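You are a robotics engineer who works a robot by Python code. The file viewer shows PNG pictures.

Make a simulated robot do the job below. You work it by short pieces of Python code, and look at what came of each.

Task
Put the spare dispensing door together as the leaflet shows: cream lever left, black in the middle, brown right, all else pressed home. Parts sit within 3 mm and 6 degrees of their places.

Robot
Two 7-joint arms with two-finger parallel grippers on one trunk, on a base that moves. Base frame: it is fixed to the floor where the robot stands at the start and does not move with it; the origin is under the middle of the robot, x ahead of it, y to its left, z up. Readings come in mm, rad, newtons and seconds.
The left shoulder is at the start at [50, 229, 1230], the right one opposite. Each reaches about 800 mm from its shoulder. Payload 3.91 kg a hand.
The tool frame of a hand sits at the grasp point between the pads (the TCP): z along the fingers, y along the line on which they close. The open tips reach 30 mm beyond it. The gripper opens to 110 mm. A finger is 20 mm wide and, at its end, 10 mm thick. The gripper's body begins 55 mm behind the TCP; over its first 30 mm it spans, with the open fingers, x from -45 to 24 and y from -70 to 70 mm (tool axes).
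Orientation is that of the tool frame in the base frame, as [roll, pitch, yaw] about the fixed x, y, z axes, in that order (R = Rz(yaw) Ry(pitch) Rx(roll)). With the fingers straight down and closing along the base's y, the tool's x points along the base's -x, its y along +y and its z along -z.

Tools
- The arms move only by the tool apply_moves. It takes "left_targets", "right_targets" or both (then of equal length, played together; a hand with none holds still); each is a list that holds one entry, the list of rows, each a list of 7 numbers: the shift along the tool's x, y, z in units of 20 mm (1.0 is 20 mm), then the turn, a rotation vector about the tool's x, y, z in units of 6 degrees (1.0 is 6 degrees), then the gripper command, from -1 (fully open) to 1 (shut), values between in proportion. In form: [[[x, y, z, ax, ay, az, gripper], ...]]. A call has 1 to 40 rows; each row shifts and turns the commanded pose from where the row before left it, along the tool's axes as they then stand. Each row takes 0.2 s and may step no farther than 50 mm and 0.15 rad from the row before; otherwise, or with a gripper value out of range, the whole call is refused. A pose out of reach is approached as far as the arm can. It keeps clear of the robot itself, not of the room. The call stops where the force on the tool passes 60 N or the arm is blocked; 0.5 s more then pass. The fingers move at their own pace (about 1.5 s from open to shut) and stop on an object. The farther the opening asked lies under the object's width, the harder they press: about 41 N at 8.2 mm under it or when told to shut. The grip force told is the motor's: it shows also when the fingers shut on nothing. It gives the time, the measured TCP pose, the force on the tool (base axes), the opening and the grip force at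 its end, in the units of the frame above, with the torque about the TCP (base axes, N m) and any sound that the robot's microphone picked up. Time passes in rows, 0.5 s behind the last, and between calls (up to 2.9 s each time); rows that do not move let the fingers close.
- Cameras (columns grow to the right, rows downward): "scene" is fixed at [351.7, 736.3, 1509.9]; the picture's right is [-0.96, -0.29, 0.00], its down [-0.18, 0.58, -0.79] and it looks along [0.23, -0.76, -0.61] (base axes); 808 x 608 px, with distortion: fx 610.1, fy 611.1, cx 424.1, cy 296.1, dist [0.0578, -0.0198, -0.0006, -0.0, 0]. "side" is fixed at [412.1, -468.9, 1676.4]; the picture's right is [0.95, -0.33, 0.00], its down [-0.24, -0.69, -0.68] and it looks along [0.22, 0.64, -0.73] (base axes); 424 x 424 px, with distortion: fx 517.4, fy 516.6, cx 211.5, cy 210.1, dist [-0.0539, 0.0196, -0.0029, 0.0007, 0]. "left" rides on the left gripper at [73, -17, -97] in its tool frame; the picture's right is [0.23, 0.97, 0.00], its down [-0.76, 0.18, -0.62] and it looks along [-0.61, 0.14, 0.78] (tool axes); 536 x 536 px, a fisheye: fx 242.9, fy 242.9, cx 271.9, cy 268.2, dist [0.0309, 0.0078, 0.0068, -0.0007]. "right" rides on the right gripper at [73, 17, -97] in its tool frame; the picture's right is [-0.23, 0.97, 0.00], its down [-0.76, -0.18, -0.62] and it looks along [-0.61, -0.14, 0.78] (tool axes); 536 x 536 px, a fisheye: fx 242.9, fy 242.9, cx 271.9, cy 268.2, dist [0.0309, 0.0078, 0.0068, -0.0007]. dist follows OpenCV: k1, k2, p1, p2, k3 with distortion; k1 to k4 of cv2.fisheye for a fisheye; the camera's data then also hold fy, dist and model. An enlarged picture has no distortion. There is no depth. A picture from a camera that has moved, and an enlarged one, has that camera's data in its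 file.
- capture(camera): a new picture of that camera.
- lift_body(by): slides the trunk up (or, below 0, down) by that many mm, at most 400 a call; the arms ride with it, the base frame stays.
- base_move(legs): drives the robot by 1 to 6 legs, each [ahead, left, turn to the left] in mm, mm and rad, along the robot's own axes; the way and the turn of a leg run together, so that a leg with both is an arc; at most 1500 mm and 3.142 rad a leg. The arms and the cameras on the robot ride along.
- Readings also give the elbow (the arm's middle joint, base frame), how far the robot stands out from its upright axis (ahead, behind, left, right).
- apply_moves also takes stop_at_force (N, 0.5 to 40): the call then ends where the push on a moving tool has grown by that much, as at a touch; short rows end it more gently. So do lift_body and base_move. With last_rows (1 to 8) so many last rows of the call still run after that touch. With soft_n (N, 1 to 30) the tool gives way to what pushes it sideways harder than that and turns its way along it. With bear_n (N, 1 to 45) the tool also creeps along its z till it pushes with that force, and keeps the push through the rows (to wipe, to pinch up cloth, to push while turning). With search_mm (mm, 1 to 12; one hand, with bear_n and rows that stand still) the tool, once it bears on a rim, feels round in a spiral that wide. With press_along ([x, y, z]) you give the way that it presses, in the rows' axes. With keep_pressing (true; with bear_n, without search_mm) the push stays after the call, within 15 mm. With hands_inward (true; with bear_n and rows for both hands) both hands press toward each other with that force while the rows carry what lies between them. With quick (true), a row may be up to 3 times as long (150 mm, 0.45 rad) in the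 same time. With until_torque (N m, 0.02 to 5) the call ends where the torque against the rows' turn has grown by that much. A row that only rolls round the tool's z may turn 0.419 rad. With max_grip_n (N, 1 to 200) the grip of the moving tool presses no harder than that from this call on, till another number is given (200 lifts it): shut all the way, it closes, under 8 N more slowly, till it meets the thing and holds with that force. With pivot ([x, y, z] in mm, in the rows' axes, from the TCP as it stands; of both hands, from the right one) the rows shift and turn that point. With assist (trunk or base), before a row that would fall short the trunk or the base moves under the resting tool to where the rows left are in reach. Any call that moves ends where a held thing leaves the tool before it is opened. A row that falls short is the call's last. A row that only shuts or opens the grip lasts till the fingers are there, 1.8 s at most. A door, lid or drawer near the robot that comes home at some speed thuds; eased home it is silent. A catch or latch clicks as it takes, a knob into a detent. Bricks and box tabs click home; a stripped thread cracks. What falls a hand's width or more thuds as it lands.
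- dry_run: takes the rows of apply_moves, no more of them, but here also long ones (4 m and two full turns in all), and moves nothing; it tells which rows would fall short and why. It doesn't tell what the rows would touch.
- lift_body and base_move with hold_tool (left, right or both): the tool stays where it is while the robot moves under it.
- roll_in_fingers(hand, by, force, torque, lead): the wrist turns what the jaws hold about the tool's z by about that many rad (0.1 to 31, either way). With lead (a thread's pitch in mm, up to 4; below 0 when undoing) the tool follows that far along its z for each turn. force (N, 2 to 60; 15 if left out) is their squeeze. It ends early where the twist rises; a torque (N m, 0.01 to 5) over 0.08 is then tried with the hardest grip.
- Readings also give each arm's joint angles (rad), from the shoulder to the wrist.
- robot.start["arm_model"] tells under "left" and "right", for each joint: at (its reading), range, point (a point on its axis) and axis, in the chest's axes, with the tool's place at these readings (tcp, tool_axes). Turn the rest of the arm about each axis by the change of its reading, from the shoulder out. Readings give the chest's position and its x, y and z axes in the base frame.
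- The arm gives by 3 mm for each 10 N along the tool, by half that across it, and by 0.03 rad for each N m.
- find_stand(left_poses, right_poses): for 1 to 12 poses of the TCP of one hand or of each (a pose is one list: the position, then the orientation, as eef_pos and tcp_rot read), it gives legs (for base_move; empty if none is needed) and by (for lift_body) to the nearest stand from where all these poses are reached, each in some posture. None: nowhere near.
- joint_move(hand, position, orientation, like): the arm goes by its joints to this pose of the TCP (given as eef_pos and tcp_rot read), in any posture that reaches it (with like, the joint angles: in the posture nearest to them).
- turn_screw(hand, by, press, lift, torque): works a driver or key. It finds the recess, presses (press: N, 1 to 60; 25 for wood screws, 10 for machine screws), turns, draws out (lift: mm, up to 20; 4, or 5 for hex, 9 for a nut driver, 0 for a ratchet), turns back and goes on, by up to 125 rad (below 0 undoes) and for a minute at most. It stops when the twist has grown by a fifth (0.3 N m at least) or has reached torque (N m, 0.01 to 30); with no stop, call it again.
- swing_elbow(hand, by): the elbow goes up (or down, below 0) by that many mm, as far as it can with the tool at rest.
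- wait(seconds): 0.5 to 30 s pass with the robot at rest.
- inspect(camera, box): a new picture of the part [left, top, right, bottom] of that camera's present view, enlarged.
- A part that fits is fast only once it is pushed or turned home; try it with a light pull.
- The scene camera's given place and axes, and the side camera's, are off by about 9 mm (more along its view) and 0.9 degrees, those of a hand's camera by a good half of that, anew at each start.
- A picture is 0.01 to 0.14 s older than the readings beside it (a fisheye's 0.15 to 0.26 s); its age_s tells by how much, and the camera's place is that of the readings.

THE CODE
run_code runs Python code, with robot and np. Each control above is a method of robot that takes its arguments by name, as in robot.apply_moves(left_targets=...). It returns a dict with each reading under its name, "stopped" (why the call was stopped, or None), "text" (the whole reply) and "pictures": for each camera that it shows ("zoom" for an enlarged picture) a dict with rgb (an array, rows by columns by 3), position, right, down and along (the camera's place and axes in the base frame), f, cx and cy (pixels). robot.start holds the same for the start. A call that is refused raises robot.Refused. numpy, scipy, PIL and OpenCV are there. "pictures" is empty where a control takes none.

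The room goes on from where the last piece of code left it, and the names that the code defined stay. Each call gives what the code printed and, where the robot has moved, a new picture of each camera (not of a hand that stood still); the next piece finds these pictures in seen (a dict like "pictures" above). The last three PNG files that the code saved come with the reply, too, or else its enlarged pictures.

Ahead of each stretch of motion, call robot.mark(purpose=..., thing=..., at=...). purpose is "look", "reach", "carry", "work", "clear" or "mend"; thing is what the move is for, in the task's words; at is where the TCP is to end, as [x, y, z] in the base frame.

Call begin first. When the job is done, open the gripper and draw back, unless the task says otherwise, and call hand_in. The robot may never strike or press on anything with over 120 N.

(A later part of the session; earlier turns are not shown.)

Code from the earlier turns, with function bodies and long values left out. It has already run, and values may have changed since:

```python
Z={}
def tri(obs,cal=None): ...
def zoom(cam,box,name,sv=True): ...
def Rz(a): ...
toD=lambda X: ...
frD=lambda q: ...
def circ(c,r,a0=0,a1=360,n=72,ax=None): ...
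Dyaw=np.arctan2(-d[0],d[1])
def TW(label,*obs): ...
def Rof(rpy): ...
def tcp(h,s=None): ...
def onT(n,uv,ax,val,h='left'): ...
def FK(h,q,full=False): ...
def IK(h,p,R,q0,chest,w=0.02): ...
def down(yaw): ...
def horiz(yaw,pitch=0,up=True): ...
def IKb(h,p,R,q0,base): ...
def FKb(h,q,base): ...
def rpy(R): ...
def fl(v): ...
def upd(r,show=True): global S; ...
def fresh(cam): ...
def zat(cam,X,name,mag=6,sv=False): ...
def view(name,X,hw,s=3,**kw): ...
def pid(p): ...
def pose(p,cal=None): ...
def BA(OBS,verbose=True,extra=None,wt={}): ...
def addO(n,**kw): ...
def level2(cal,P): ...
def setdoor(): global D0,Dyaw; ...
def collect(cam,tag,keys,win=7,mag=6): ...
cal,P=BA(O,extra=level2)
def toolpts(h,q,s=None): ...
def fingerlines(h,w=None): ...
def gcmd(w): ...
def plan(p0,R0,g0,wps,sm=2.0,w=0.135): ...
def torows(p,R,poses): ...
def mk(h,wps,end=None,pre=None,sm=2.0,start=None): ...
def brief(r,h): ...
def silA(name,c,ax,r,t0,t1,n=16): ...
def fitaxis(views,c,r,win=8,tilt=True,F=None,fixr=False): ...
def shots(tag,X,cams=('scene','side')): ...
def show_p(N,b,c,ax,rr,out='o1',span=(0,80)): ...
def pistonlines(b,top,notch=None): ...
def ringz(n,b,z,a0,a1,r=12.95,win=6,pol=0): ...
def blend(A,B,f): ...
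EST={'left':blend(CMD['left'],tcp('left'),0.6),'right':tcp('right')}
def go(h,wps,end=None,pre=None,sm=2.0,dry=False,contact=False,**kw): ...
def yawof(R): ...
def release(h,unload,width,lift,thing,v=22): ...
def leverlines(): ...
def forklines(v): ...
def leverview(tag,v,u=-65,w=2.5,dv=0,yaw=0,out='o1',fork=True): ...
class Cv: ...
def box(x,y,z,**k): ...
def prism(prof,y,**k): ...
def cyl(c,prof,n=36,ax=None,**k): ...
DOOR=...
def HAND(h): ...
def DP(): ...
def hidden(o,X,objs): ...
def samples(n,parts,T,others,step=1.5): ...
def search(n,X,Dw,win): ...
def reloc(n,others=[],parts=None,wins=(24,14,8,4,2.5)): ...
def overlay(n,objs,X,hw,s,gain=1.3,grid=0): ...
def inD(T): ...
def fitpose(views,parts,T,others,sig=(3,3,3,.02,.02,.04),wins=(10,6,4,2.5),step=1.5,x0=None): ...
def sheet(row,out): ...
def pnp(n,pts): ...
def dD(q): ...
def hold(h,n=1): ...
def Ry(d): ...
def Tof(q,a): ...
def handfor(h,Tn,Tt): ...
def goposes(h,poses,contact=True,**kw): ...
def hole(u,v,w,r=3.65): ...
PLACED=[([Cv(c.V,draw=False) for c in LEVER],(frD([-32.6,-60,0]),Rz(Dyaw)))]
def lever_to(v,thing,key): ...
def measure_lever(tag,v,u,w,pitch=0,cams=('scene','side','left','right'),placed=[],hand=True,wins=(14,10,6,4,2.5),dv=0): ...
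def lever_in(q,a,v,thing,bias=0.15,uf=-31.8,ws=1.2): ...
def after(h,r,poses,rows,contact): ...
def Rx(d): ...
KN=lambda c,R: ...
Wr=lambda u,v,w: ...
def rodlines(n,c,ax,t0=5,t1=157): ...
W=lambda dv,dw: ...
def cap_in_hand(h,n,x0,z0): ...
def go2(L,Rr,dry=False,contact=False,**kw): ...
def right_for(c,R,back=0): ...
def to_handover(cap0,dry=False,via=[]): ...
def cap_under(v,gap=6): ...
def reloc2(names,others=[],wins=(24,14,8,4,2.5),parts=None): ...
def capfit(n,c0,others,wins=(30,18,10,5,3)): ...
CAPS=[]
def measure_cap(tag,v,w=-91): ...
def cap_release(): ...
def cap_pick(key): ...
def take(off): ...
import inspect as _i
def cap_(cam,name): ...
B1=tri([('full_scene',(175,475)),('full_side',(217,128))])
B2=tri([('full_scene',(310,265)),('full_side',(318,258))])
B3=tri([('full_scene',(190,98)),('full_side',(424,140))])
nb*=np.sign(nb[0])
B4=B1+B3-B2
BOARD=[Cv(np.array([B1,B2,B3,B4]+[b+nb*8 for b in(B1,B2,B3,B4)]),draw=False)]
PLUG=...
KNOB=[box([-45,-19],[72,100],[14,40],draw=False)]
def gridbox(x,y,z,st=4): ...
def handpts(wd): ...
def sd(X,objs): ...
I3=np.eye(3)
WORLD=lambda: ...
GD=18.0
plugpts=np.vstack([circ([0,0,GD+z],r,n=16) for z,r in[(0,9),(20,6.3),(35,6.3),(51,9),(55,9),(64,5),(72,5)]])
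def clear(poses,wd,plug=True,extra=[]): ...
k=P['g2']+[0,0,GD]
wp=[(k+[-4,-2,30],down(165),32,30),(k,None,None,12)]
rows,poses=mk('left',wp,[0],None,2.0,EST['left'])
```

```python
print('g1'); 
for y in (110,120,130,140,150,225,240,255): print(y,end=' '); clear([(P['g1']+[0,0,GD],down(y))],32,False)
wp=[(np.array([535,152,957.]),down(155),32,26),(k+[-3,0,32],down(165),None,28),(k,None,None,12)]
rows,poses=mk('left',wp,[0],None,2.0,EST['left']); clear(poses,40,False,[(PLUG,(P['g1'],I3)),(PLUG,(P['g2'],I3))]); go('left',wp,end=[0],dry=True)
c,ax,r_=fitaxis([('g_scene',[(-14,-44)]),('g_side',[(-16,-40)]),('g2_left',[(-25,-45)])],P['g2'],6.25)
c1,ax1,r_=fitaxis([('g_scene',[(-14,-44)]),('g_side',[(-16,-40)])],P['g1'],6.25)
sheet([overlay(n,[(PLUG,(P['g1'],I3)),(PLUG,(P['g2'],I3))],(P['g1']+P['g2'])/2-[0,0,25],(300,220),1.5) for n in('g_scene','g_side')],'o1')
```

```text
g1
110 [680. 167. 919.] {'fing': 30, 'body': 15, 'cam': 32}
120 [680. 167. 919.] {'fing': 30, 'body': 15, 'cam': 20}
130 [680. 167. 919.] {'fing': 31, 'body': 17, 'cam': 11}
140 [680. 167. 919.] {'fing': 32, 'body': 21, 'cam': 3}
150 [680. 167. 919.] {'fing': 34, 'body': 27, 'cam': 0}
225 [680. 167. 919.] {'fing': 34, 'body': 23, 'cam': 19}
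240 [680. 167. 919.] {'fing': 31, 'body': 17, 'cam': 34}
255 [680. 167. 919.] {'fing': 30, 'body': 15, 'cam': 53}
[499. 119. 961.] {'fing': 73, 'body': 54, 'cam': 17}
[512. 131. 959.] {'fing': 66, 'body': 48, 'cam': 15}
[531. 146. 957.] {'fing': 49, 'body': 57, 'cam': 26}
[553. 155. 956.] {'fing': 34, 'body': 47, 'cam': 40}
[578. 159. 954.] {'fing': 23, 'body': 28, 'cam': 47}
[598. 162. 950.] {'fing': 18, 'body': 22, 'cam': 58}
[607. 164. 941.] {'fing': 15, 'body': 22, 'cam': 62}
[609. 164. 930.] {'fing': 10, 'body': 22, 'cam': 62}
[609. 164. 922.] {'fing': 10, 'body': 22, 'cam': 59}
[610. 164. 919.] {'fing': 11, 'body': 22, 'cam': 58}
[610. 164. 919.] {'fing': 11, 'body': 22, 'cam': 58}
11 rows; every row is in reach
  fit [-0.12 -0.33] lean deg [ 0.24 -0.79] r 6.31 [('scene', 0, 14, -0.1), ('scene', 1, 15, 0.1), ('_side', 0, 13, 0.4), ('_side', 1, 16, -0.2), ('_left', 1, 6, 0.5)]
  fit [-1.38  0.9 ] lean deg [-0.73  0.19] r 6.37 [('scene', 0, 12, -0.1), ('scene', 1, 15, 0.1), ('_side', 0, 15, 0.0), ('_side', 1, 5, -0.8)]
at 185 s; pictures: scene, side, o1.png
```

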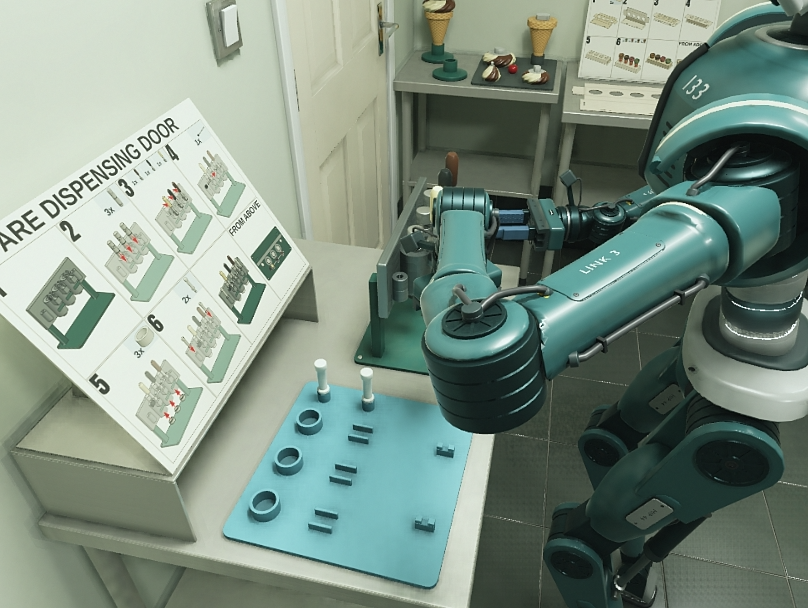

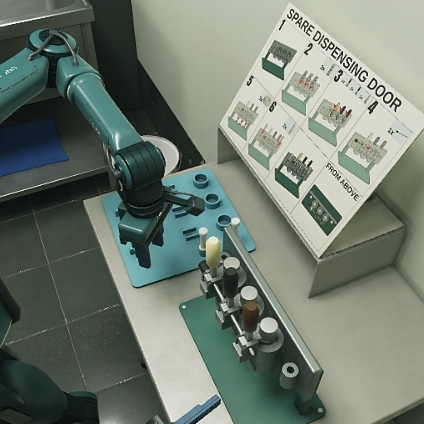

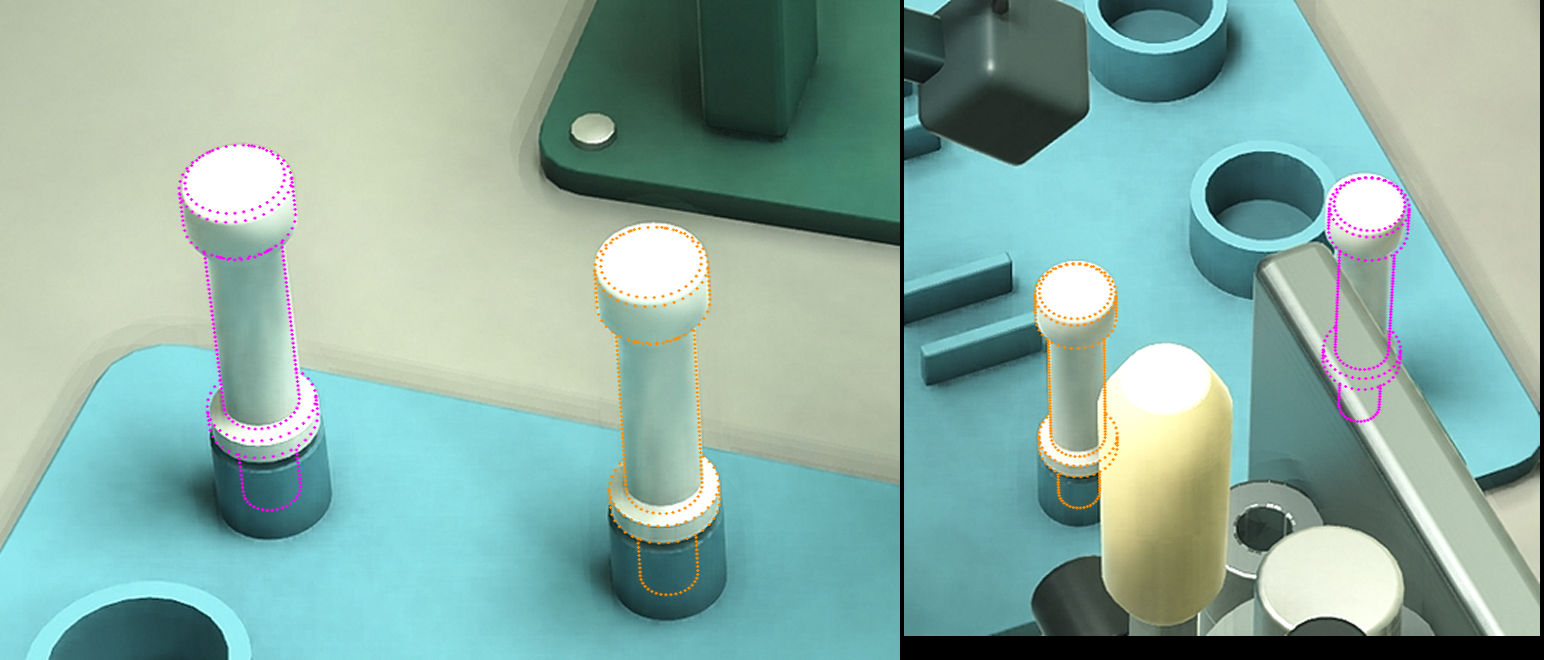

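```python
robot.mark(purpose='reach',thing='prime plug',at=fl(k))
r=go('left',wp,end=[0,0])
print(r['left_force'],r['left_gripper_width'])
zat('left',P['g2']-[0,0,25],'p1a_left',mag=5); zat('scene',P['g2']-[0,0,15],'p1a_scene',mag=8)
hd=[(HAND('left'),tcp('left'))]
sheet([overlay(n,[(PLUG,(P['g2'],I3))]+hd,P['g2']-[0,0,20],(268,268),1.6) for n in('p1a_left','p1a_scene')],'o1')
```

```text
t 187.8 stop None left [609.9 162.9 918.7] F [-0.7, -0.5, 1.1] M [-0.04, -0.02, 0.0] w 16.4 gf 41.0 q [ 1.22  1.04 -1.52  1.8  -1.8   1.37  0.66] elbow [419.3, 382.8, 1176.4]
  > left joints allow a turn about the tool's z of: [3.665, -2.269]
  rows 12 err [ 0.29 -0.87 -0.5 ] [ 0.26  0.17 -0.01] chest [134.0, -65.6, 1232.4]
[-0.7, -0.5, 1.1] 16.4
at 188 s; pictures: scene, left, side, o1.png
```

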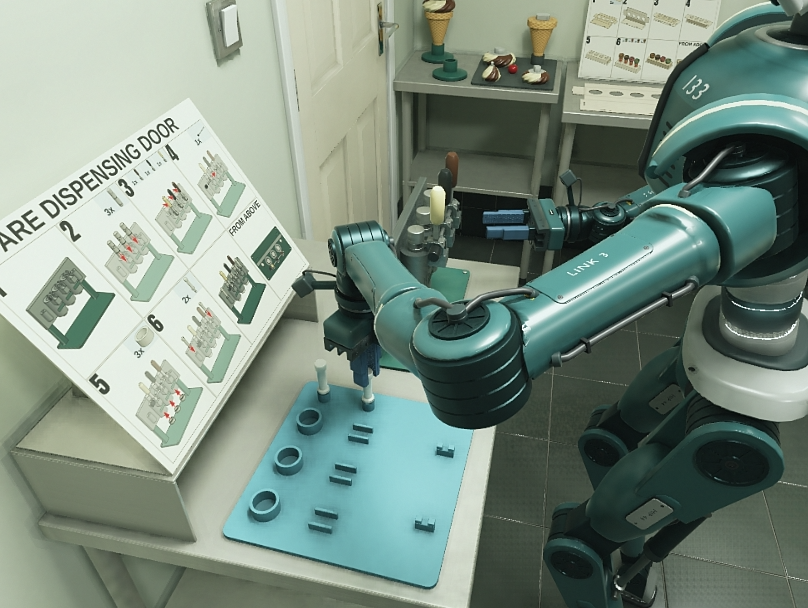

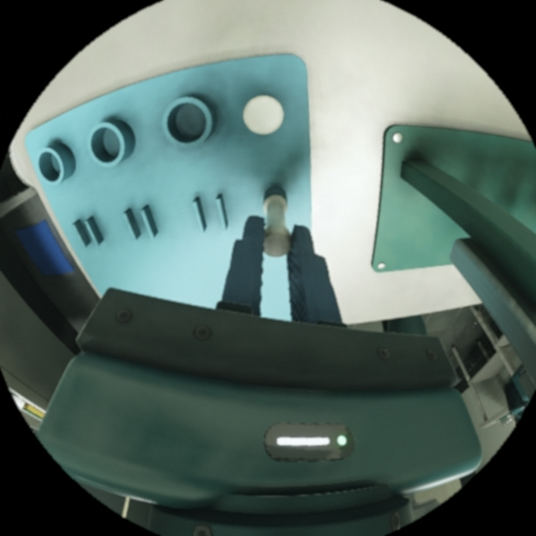

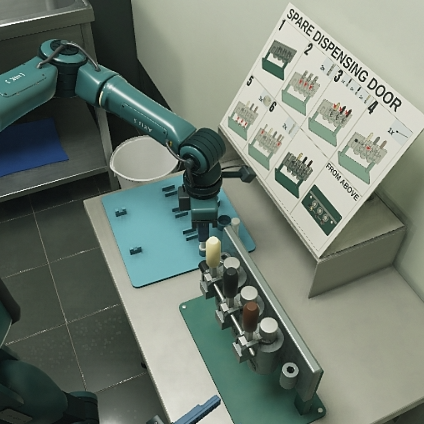

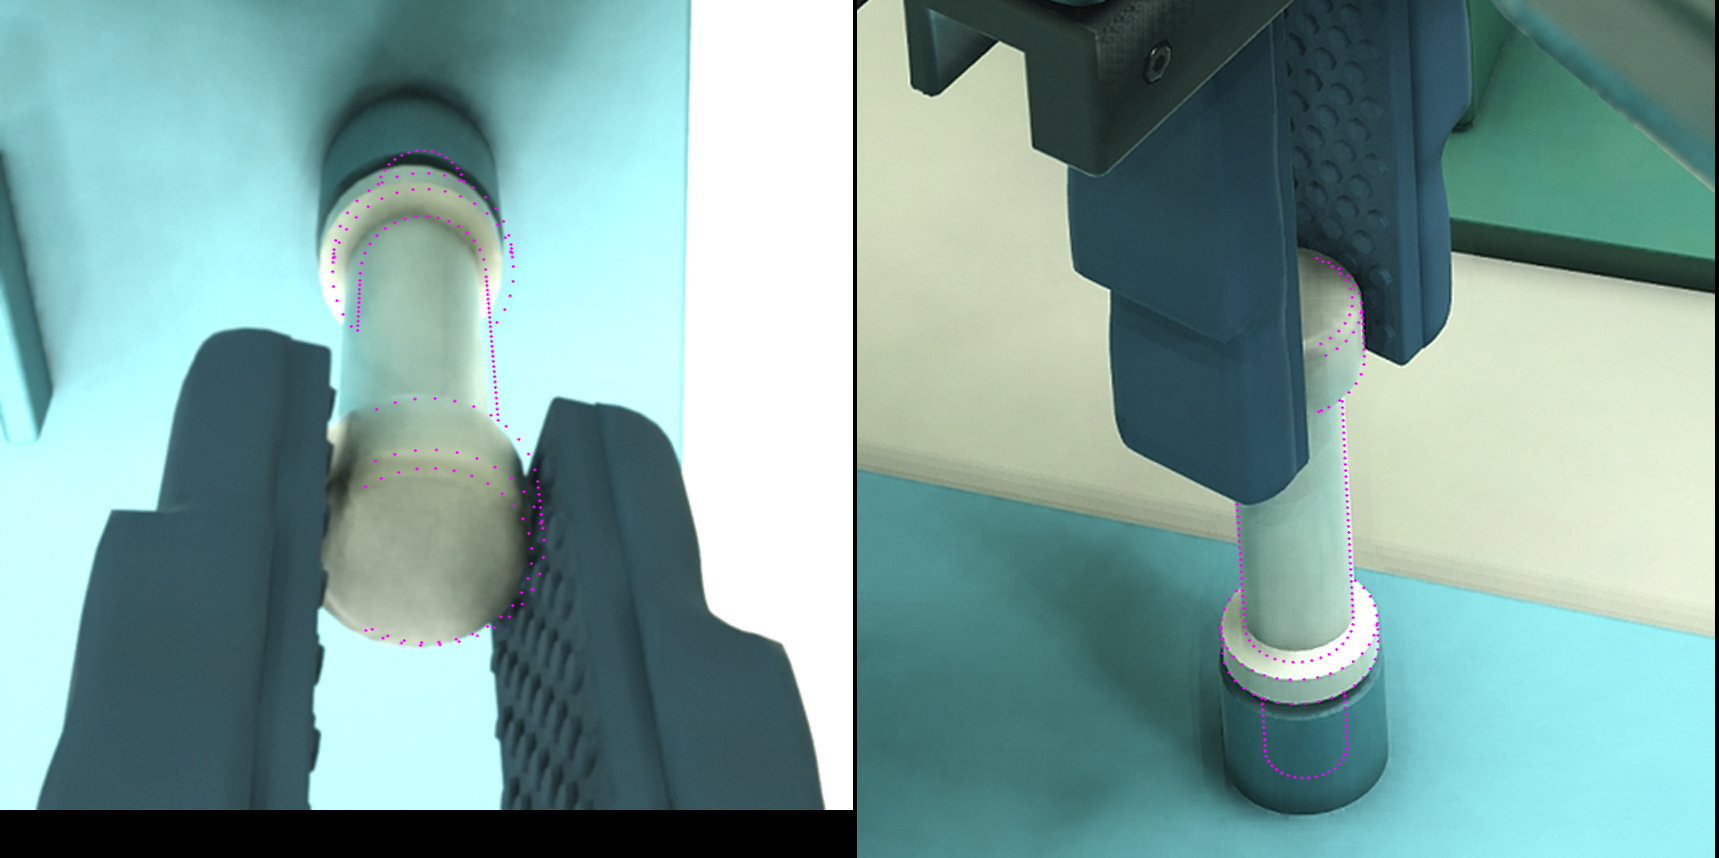

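```python
p0,R0=EST['left']; kR=frD([12.6,-112,-20]); kL=frD([12.6,112,-20]); print(kR,kL)
wp=[(p0+[0,0,30],None,None,14),(np.array([610,135,1075.]),None,None,40),(np.array([608,50,1146.]),None,None,40),(kR+[-3,25,166],None,None,44),(kR+[0,0,138],None,None,24),(kR+[0,0,97],None,None,16)]
rows,poses=mk('left',wp,[0,0],None,2.0,EST['left']); clear(poses,18,True,[(PLUG,(P['g1'],I3))]); go('left',wp,end=[0,0],dry=True)
```

```text
[ 624.26 -191.86  980.29] [604.11  31.23 980.29]
[610. 164. 922.] {'fing': 47, 'body': 22, 'cam': 59, 'plug': 52}
[610. 164. 933.] {'fing': 48, 'body': 22, 'cam': 62, 'plug': 52}
[610. 162. 950.] {'fing': 48, 'body': 20, 'cam': 62, 'plug': 52}
[610. 157. 978.] {'fing': 56, 'body': 15, 'cam': 58, 'plug': 53}
[ 610.  149. 1014.] {'fing': 56, 'body': 48, 'cam': 65, 'plug': 57}
[ 610.  139. 1052.] {'fing': 46, 'body': 66, 'cam': 91, 'plug': 65}
[ 610.  122. 1083.] {'fing': 36, 'body': 80, 'cam': 106, 'plug': 48}
[ 609.   95. 1109.] {'fing': 53, 'body': 66, 'cam': 128, 'plug': 21}
[ 609.   63. 1132.] {'fing': 56, 'body': 80, 'cam': 123, 'plug': 21}
[ 610.   28. 1144.] {'fing': 40, 'body': 92, 'cam': 110, 'plug': 30}
[ 612.  -12. 1146.] {'fing': 27, 'body': 94, 'cam': 111, 'plug': 21}
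[ 614.  -56. 1146.] {'fing': 27, 'body': 94, 'cam': 111, 'plug': 23}
[ 617.  -98. 1146.] {'fing': 34, 'body': 94, 'cam': 111, 'plug': 21}
[ 620. -138. 1146.] {'fing': 26, 'body': 94, 'cam': 111, 'plug': 21}
[ 622. -170. 1138.] {'fing': 33, 'body': 86, 'cam': 110, 'plug': 20}
[ 623. -186. 1123.] {'fing': 38, 'body': 72, 'cam': 109, 'plug': 13}
[ 624. -191. 1108.] {'fing': 34, 'body': 56, 'cam': 105, 'plug': 7}
[ 624. -192. 1093.] {'fing': 33, 'body': 41, 'cam': 99, 'plug': 3}
[ 624. -192. 1081.] {'fing': 25, 'body': 29, 'cam': 94, 'plug': 3}
[ 624. -192. 1077.] {'fing': 23, 'body': 26, 'cam': 93, 'plug': 3}
[ 624. -192. 1077.] {'fing': 23, 'body': 26, 'cam': 93, 'plug': 3}
[ 624. -192. 1077.] {'fing': 23, 'body': 26, 'cam': 93, 'plug': 3}
22 rows; every row is in reach
at 188 s; pictures: scene, side
```

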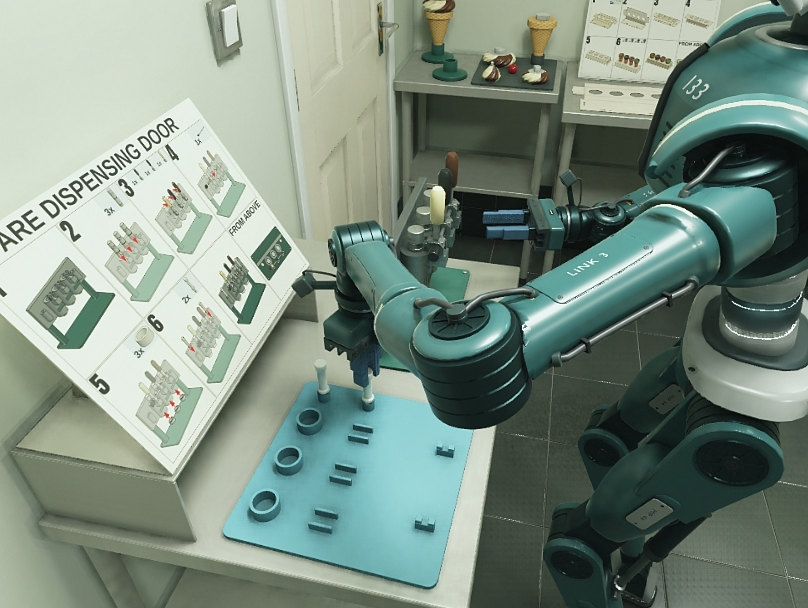

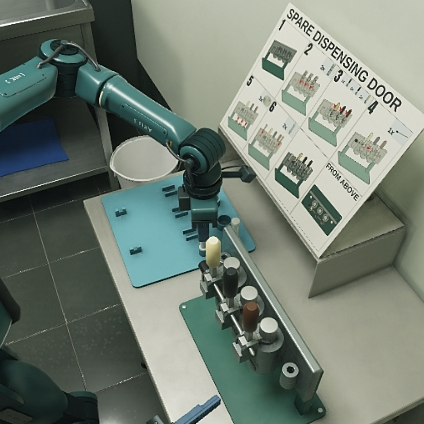

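```python
o=dD([-1.5,0,0])
wp=[(p0+[0,0,30],None,None,14),(np.array([610,135,1075.]),None,None,40),(np.array([608,50,1146.]),None,None,40),(kR+[-5,25,166],None,None,44),(kR+2*o+[0,0,138],None,None,24),(kR+o+[0,0,98.5],None,None,16)]
robot.mark(purpose='carry',thing='prime plug',at=fl(kR+[0,0,55+GD]))
r=go('left',wp,end=[0,0])
def plugshots(tag,k,cams):
    for cam in cams:
        zat(cam,k+[0,0,{'left':15,'right':18,'scene':25,'side':20}[cam]],tag+'_'+cam,mag={'left':6,'right':6,'scene':9,'side':9}[cam])
plugshots('p1b',kR,['right','left','side'])
zat('right',frD([0,-80,-20]),'p1bw_right',mag=3); zat('left',frD([0,-80,0]),'p1bw_left',mag=2.5)
pt,Rt=tcp('left'); T0=(pt+Rt@[0,0,GD],I3); hd=[(HAND('left'),tcp('left')),(HAND('right'),tcp('right'))]
sheet([overlay('p1b_'+c,[(DOOR,DP()),(PLUG,T0)]+hd,kR+[0,0,18],(268,268),1.3) for c in('right','left','side')],'o1')
```

```text
t 192.3 stop None left [ 621.7 -190.7 1079.1] F [-0.8, 0.0, -0.1] M [0.02, -0.01, 0.02] w 16.4 gf 40.9 q [ 1.63  0.01 -1.53  1.15 -1.53  1.64  1.03] elbow [519.5, 90.3, 1248.3]
  > left joints allow a turn about the tool's z of: [4.014, -1.92]
  rows 22 err [-1.06  1.29  0.31] [ 0.19  0.13 -0.01] chest [134.6, -65.2, 1230.3]
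at 192 s; pictures: scene, left, side, o1.png
```

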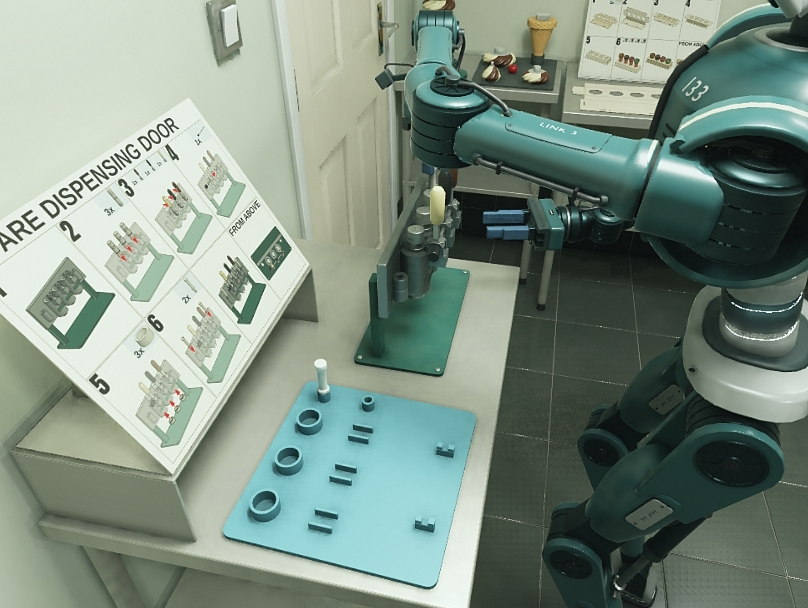

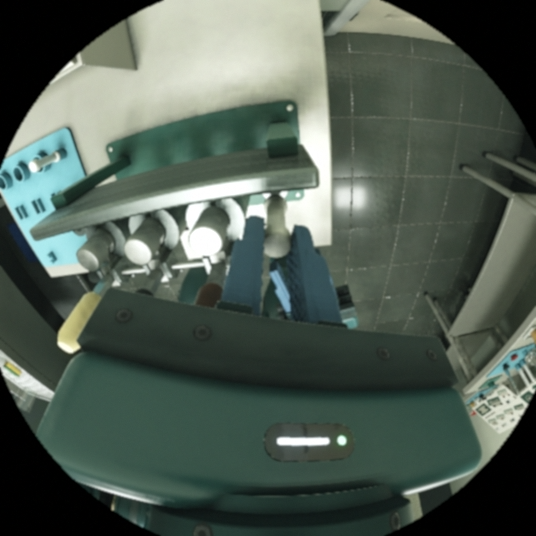

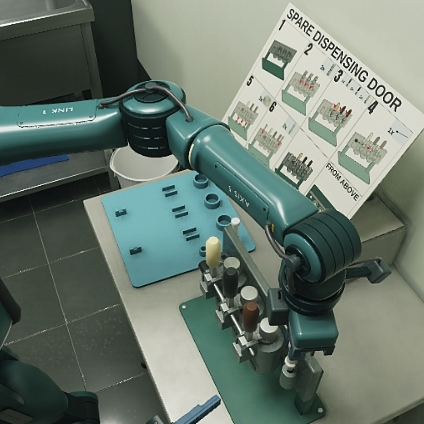

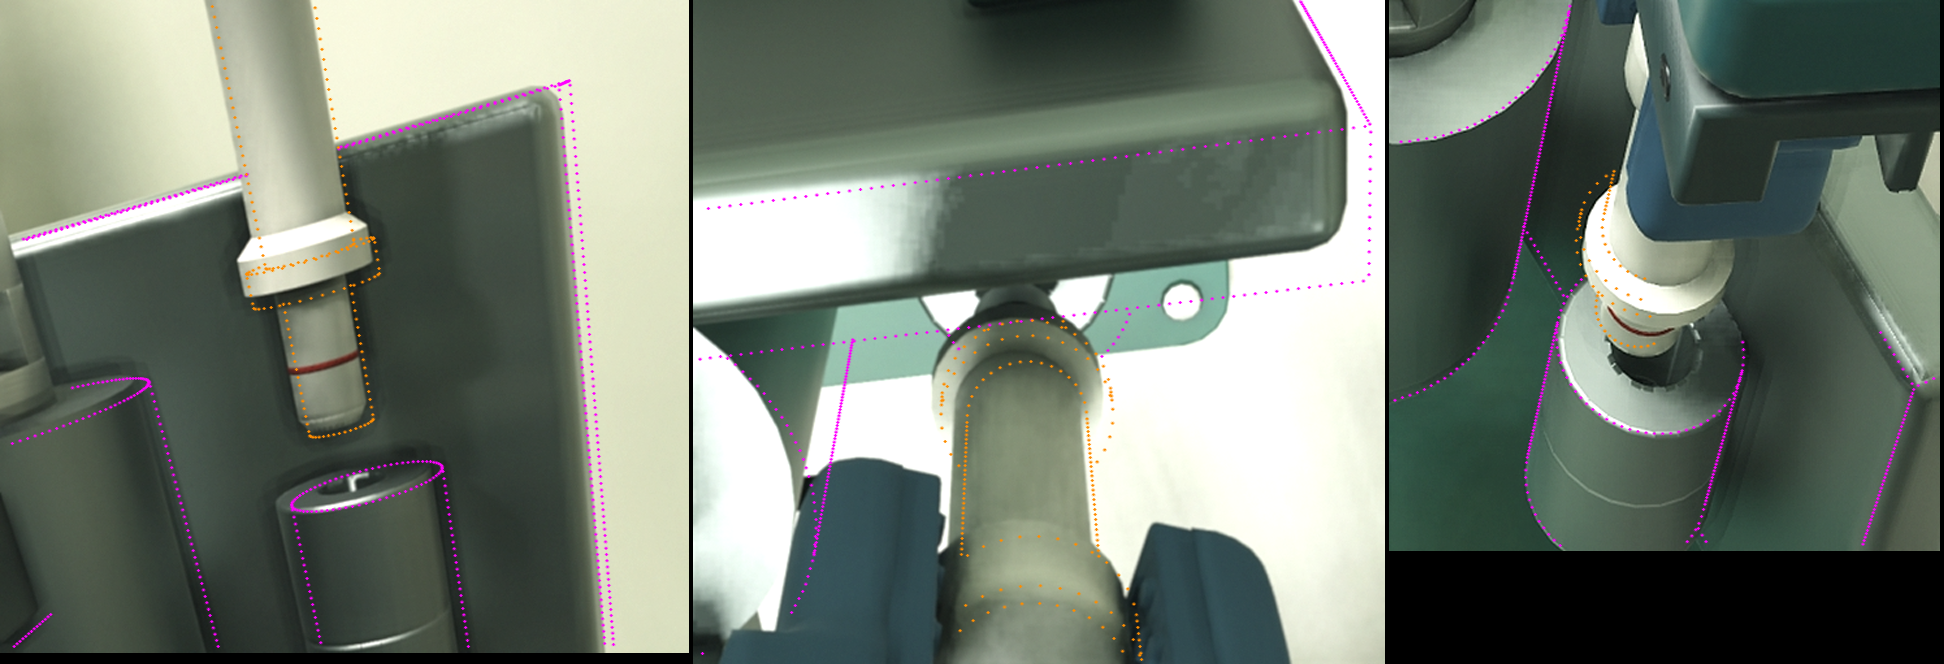

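```python
PLUG=[cyl([0,0,0],[(0,8),(-1,9),(-8,9),(-12,6.3)]),cyl([0,0,0],[(-10,6.25),(-49,6.25)]),cyl([0,0,0],[(-49,6.25),(-51,9),(-55,9)]),cyl([0,0,0],[(-55,5),(-71,5),(-73,4)])]
SOCK=[cyl([0,0,0],[(0,11.9),(-40,11.9)])]
occ=hd+[(PLUG,T0)]+PLACED
reloc2(['p1bw_right','p1b_right'],occ+CAPS)
reloc2(['p1bw_left','p1b_left'],occ,wins=(34,20,10,5,2.5))
for c in('right','side'):
    print(c); fitaxis([('p1b_'+c,[(-3,-17)])],kR,11.9,tilt=False)
sheet([overlay('p1b_'+c,[(DOOR,DP()),(PLUG,T0)]+hd,kR+[0,0,18],(268,268),1.3) for c in('right','left','side')],'o1')
sheet([overlay('p1bw_'+c,[(DOOR,DP()),(PLUG,T0)]+hd+PLACED,frD([0,-80,0]),(536,536),1.7) for c in('right','left')],'o2')
```

```text
pose fit [('p1bw_right', 813, 0.99), ('p1b_right', 238, 1.0)]
  reloc door seemed at [-1.77  1.18  1.25] [ 0.41 -0.39 -0.02]
  pose fit [('p1bw_left', 607, 0.59), ('p1b_left', 110, 1.02)]
  reloc door seemed at [ 3.    2.38 -1.84] [ 0.17 -0.73  0.02]
right
  fit [-1.25 -0.08] lean deg [-0.  0.] r 11.9 [('right', 0, 16, -0.0), ('right', 1, 16, 0.1)]
side
  fit [3.86 3.72] lean deg [ 0. -0.] r 11.9 [('_side', 0, 8, -0.0), ('_side', 1, 13, -0.1)]
at 192 s; pictures: o1.png, o2.png
```

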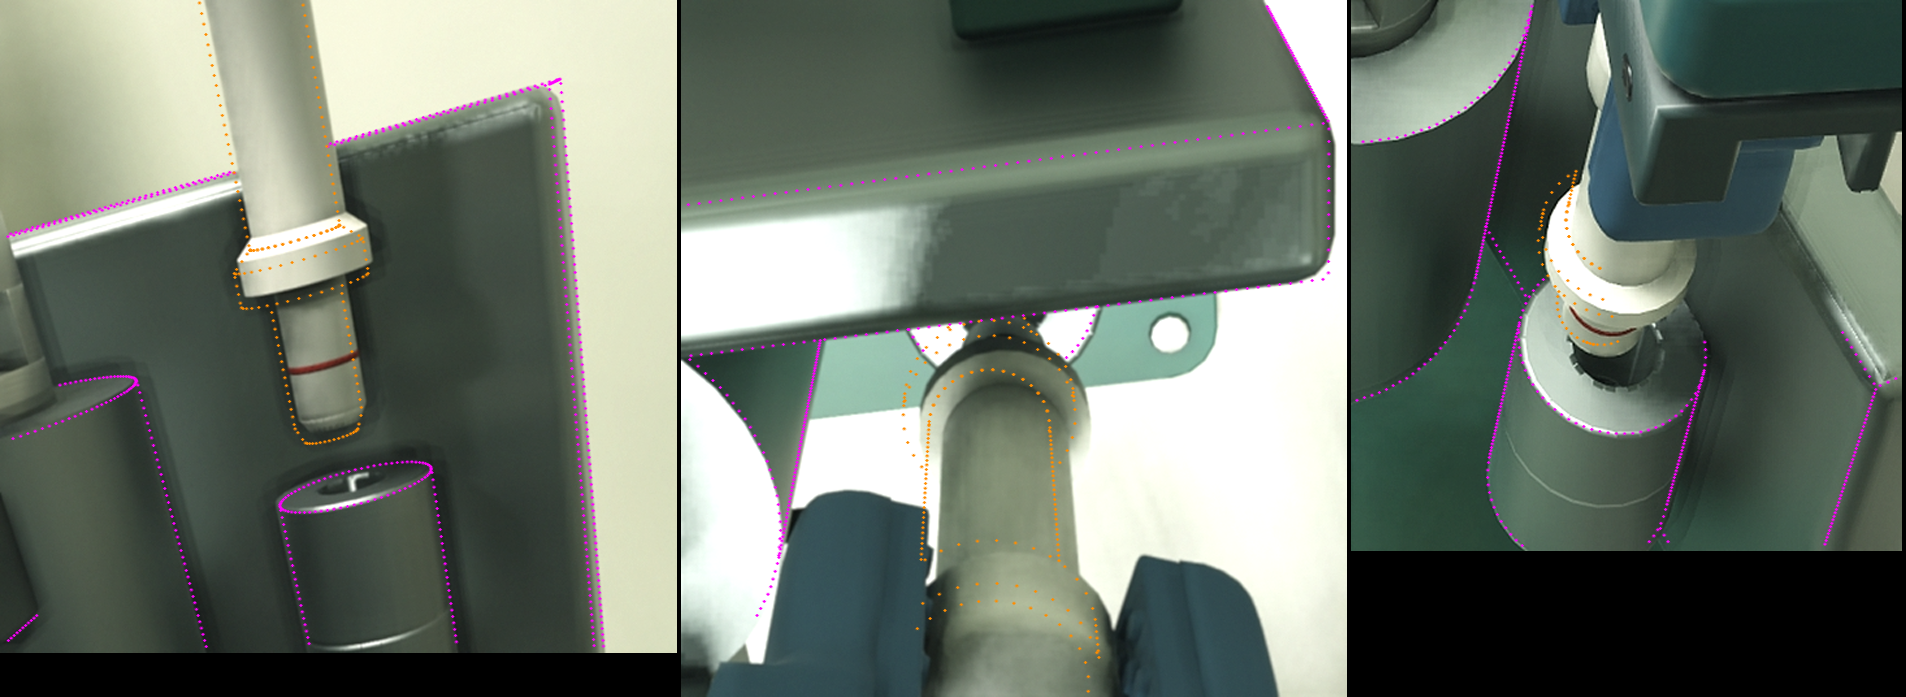

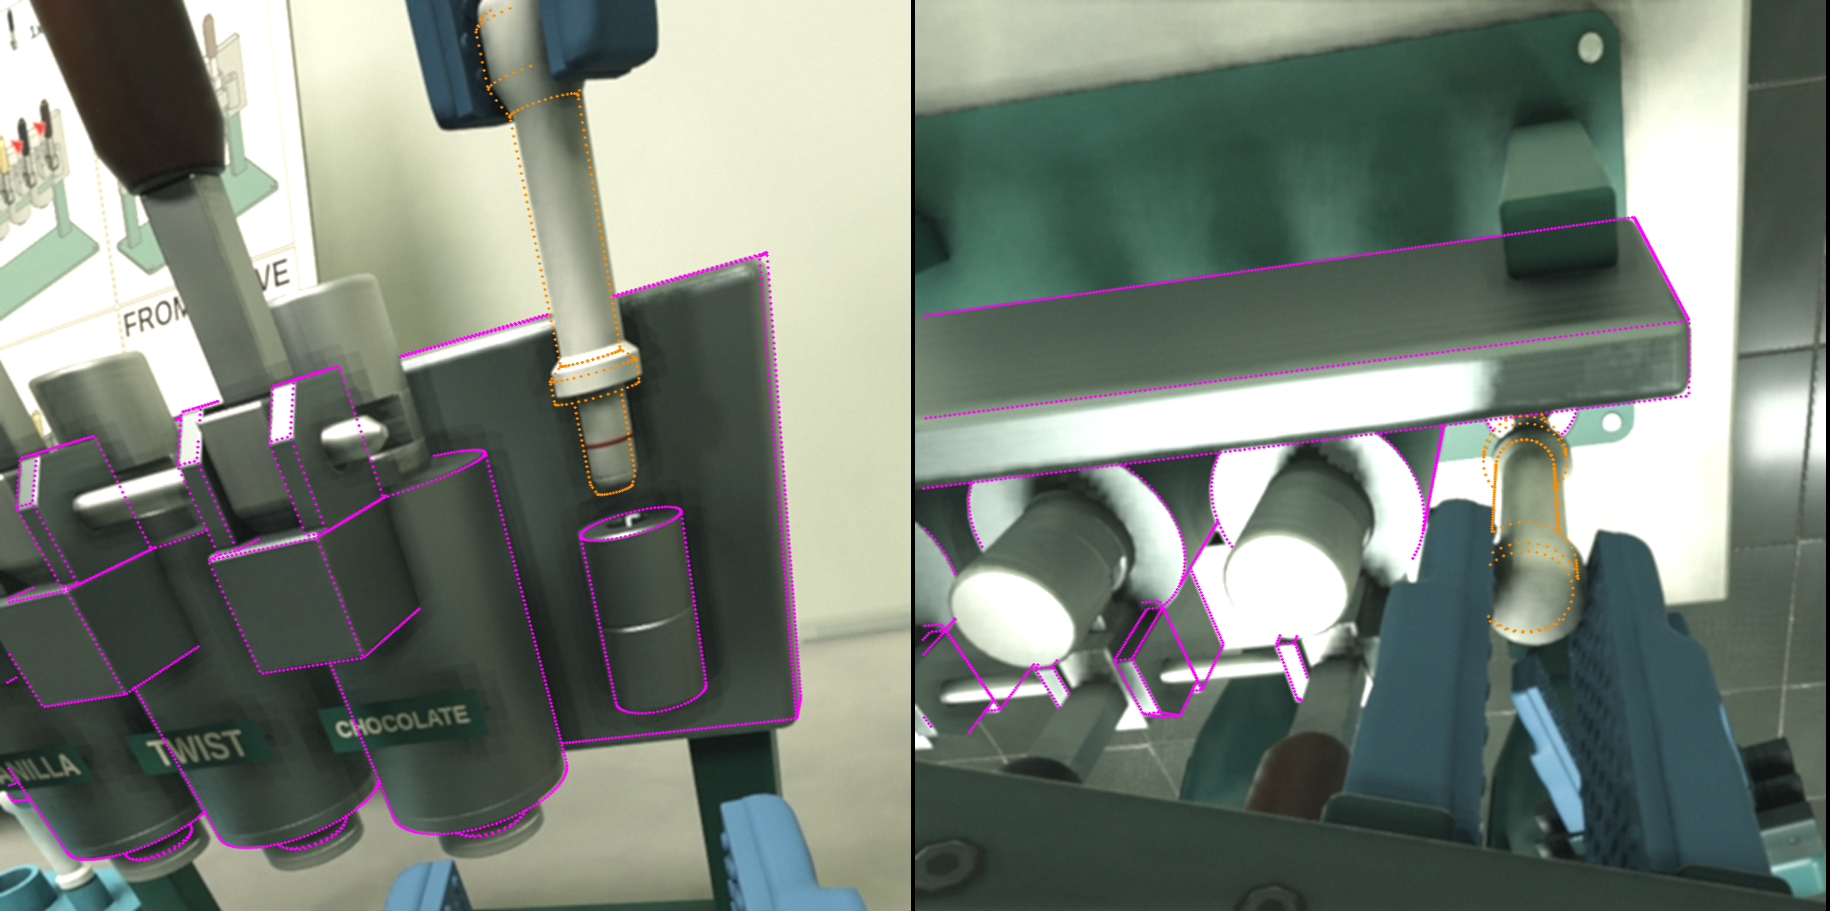

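```python
def plugfit(views,T0,others,k,wins=(26,16,8,4,2.5)):
    T=fitpose(views,PLUG,T0,others,sig=(3,3,3,.03,.03,1e-4),wins=wins,step=1.0)
    tip=T[0]+T[1]@[0,0,-73]; lean=np.degrees(T[1][:2,2]@Rz(Dyaw)[:2,:2])
    print('tip-socket (u,v,w)',((tip-k)@Rz(Dyaw)).round(2),'top',((T[0]-k)@Rz(Dyaw)).round(2),'lean',lean.round(2)); return T,tip
oth=[(DOOR,DP())]+hd+PLACED
T1=(T0[0]+[0,-1,1],I3)
for vs in(['p1b_right','p1bw_right','p1b_side'],['p1b_right','p1bw_right','p1b_left'],['p1b_right','p1bw_right','p1b_left','p1b_side']):
    T,tip=plugfit(vs,T1,oth,kR)
sheet([overlay('p1b_'+c,[(DOOR,DP()),(PLUG,T)]+hd,kR+[0,0,18],(200,200),1.65) for c in('right','left','side')],'o1')
```

```text
pose fit [('p1b_right', 193, 0.29), ('p1bw_right', 233, 0.24), ('p1b_side', 36, 1.65)]
tip-socket (u,v,w) [-2.75  0.56  9.29] top [-4.71  0.05 82.26] lean [-1.54 -0.39]
  pose fit [('p1b_right', 194, 0.36), ('p1bw_right', 234, 0.35), ('p1b_left', 142, 0.92)]
tip-socket (u,v,w) [-3.82  0.19  9.11] top [-3.47  0.33 82.11] lean [0.28 0.11]
  pose fit [('p1b_right', 194, 0.41), ('p1bw_right', 233, 0.37), ('p1b_left', 144, 0.93), ('p1b_side', 44, 1.43)]
tip-socket (u,v,w) [-3.82  0.18  9.11] top [-3.38  0.33 82.11] lean [0.34 0.12]
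at 192 s; pictures: o1.png
```

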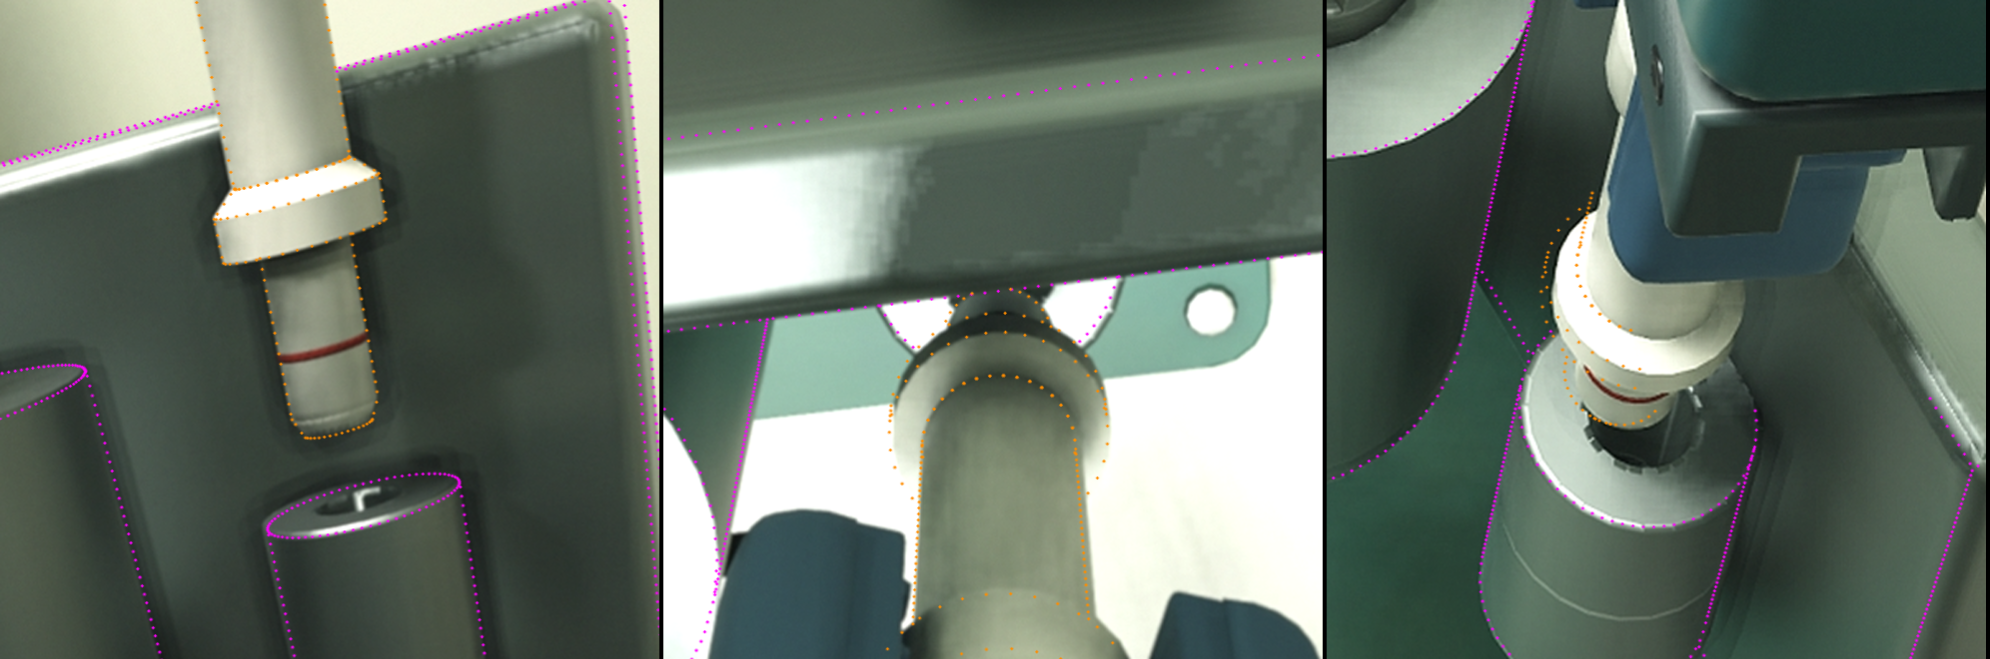

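```python
fing=[(HAND('left')[:2],tcp('left'))]
T2=fitpose(['p1b_right','p1b_side'],PLUG[2:],(T[0]+dD([1.1,0,0]),T[1]),[(DOOR,DP()),(PLUG[:2],(T[0]+dD([1.1,0,0]),T[1]))]+fing,sig=(3,3,3,.004,.004,1e-4),wins=(8,5,3,2),step=0.7)
tip=T2[0]+T2[1]@[0,0,-73]; print((tip-kR)@Rz(Dyaw))
sheet([overlay('p1b_'+c,[(DOOR,DP()),(PLUG,T2)]+fing,kR+[0,0,12],(120,120),3.6) for c in('right','side')],'o1')
sheet([view('p1b_side',kR,100,s=4,grid=0,lines=[circ(kR,5.5),circ(kR,11.9),circ(kR-[0,0,20],11.9)])],'o2')
```

```text
pose fit [('p1b_right', 178, 0.17), ('p1b_side', 61, 1.46)]
[-3.47  0.36  9.07]
at 192 s; pictures: o1.png, o2.png
```

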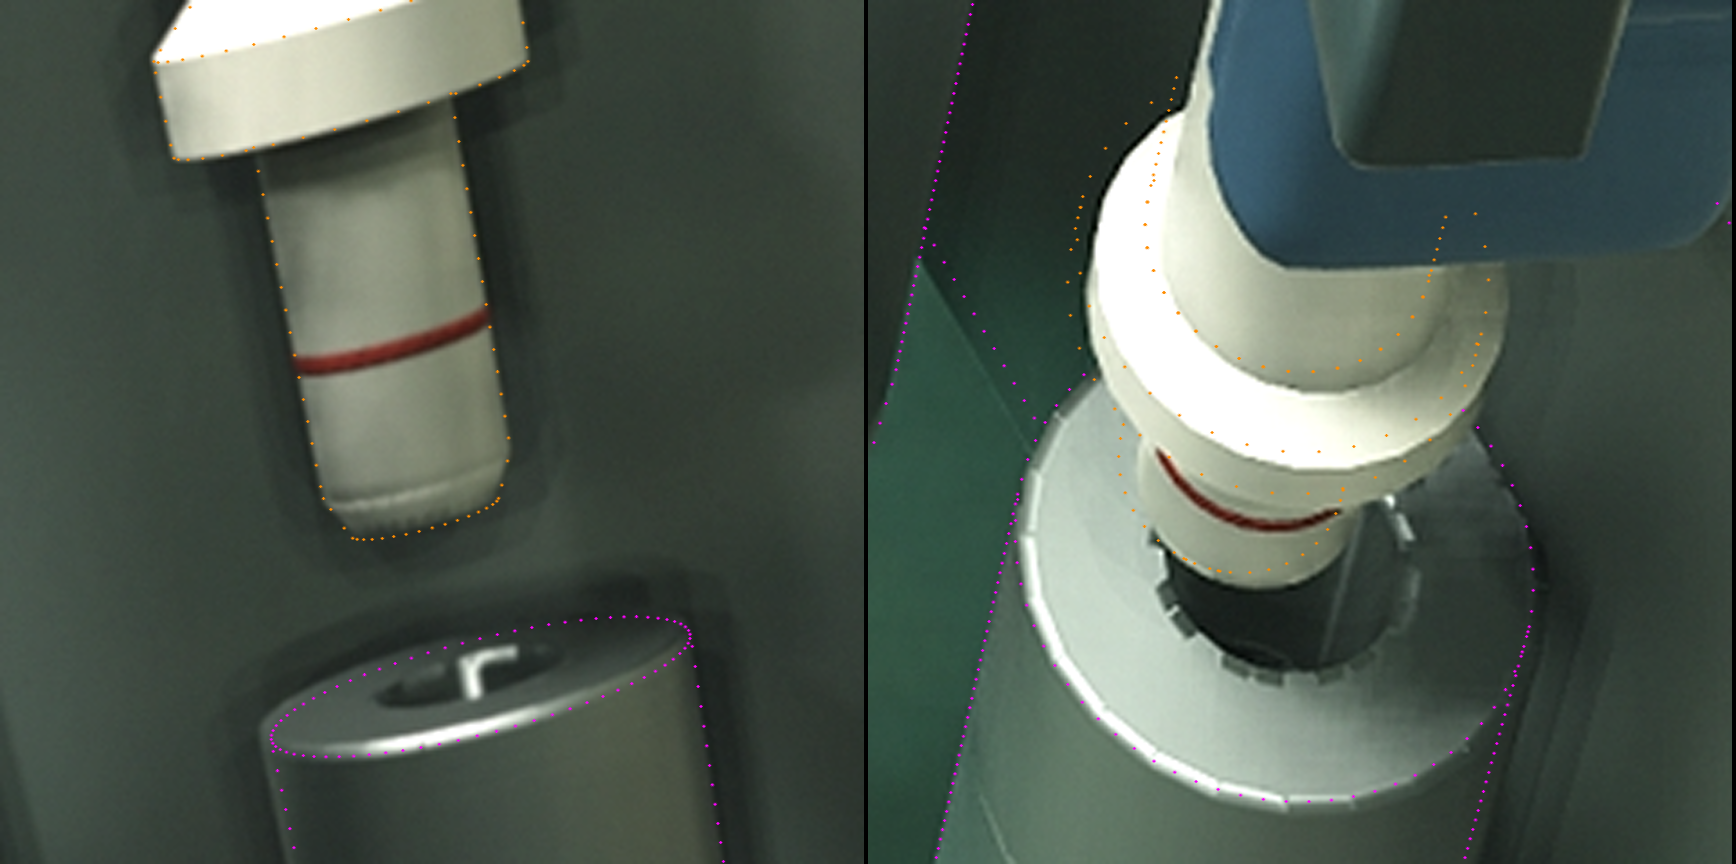

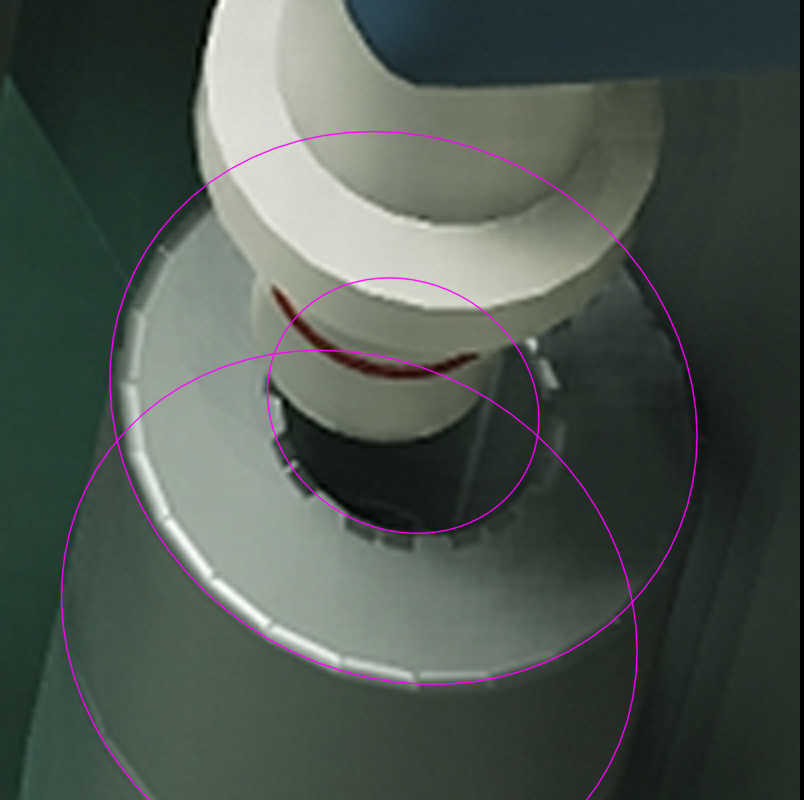

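```python
p0,R0=EST['left']; pm=tcp('left')[0]; d=dD([2.8,-0.1,0])
robot.mark(purpose='work',thing='prime plug',at=fl(p0+d-[0,0,27]))
r=go('left',[(p0+d-[0,0,5],None,None,3),(p0+d-[0,0,27],None,None,3)],sm=1,stop_at_force=6,contact=True,end=[0])
print([l for l in r['text'].split('\n') if 'heard' in l]); print('travel',tcp('left')[0]-pm)
plugshots('p1c',kR,['right','side'])
Tn=(T2[0]+tcp('left')[0]-pm,T2[1])
sheet([overlay('p1c_'+c,[(DOOR,DP())]+fing,kR+[0,0,12],(200,200),2.2) for c in('right','side')],'o1')
```

```text
t 194.9 stop None left [ 625.2 -190.7 1053.2] F [-0.2, 0.8, 3.1] M [0.0, 0.04, 0.0] w 16.4 gf 40.9 q [ 1.59  0.   -1.55  1.14 -1.56  1.6   1.02] elbow [521.9, 89.6, 1237.7]
  > left joints allow a turn about the tool's z of: [4.014, -1.92]
  > heard: snap
  rows 12 err [-0.1   0.82  1.33] [ 0.15  0.09 -0.01] chest [134.4, -65.1, 1230.4]
['heard: snap']
travel [  3.5   0.  -25.9]
at 195 s; pictures: scene, right, left, side, o1.png
```

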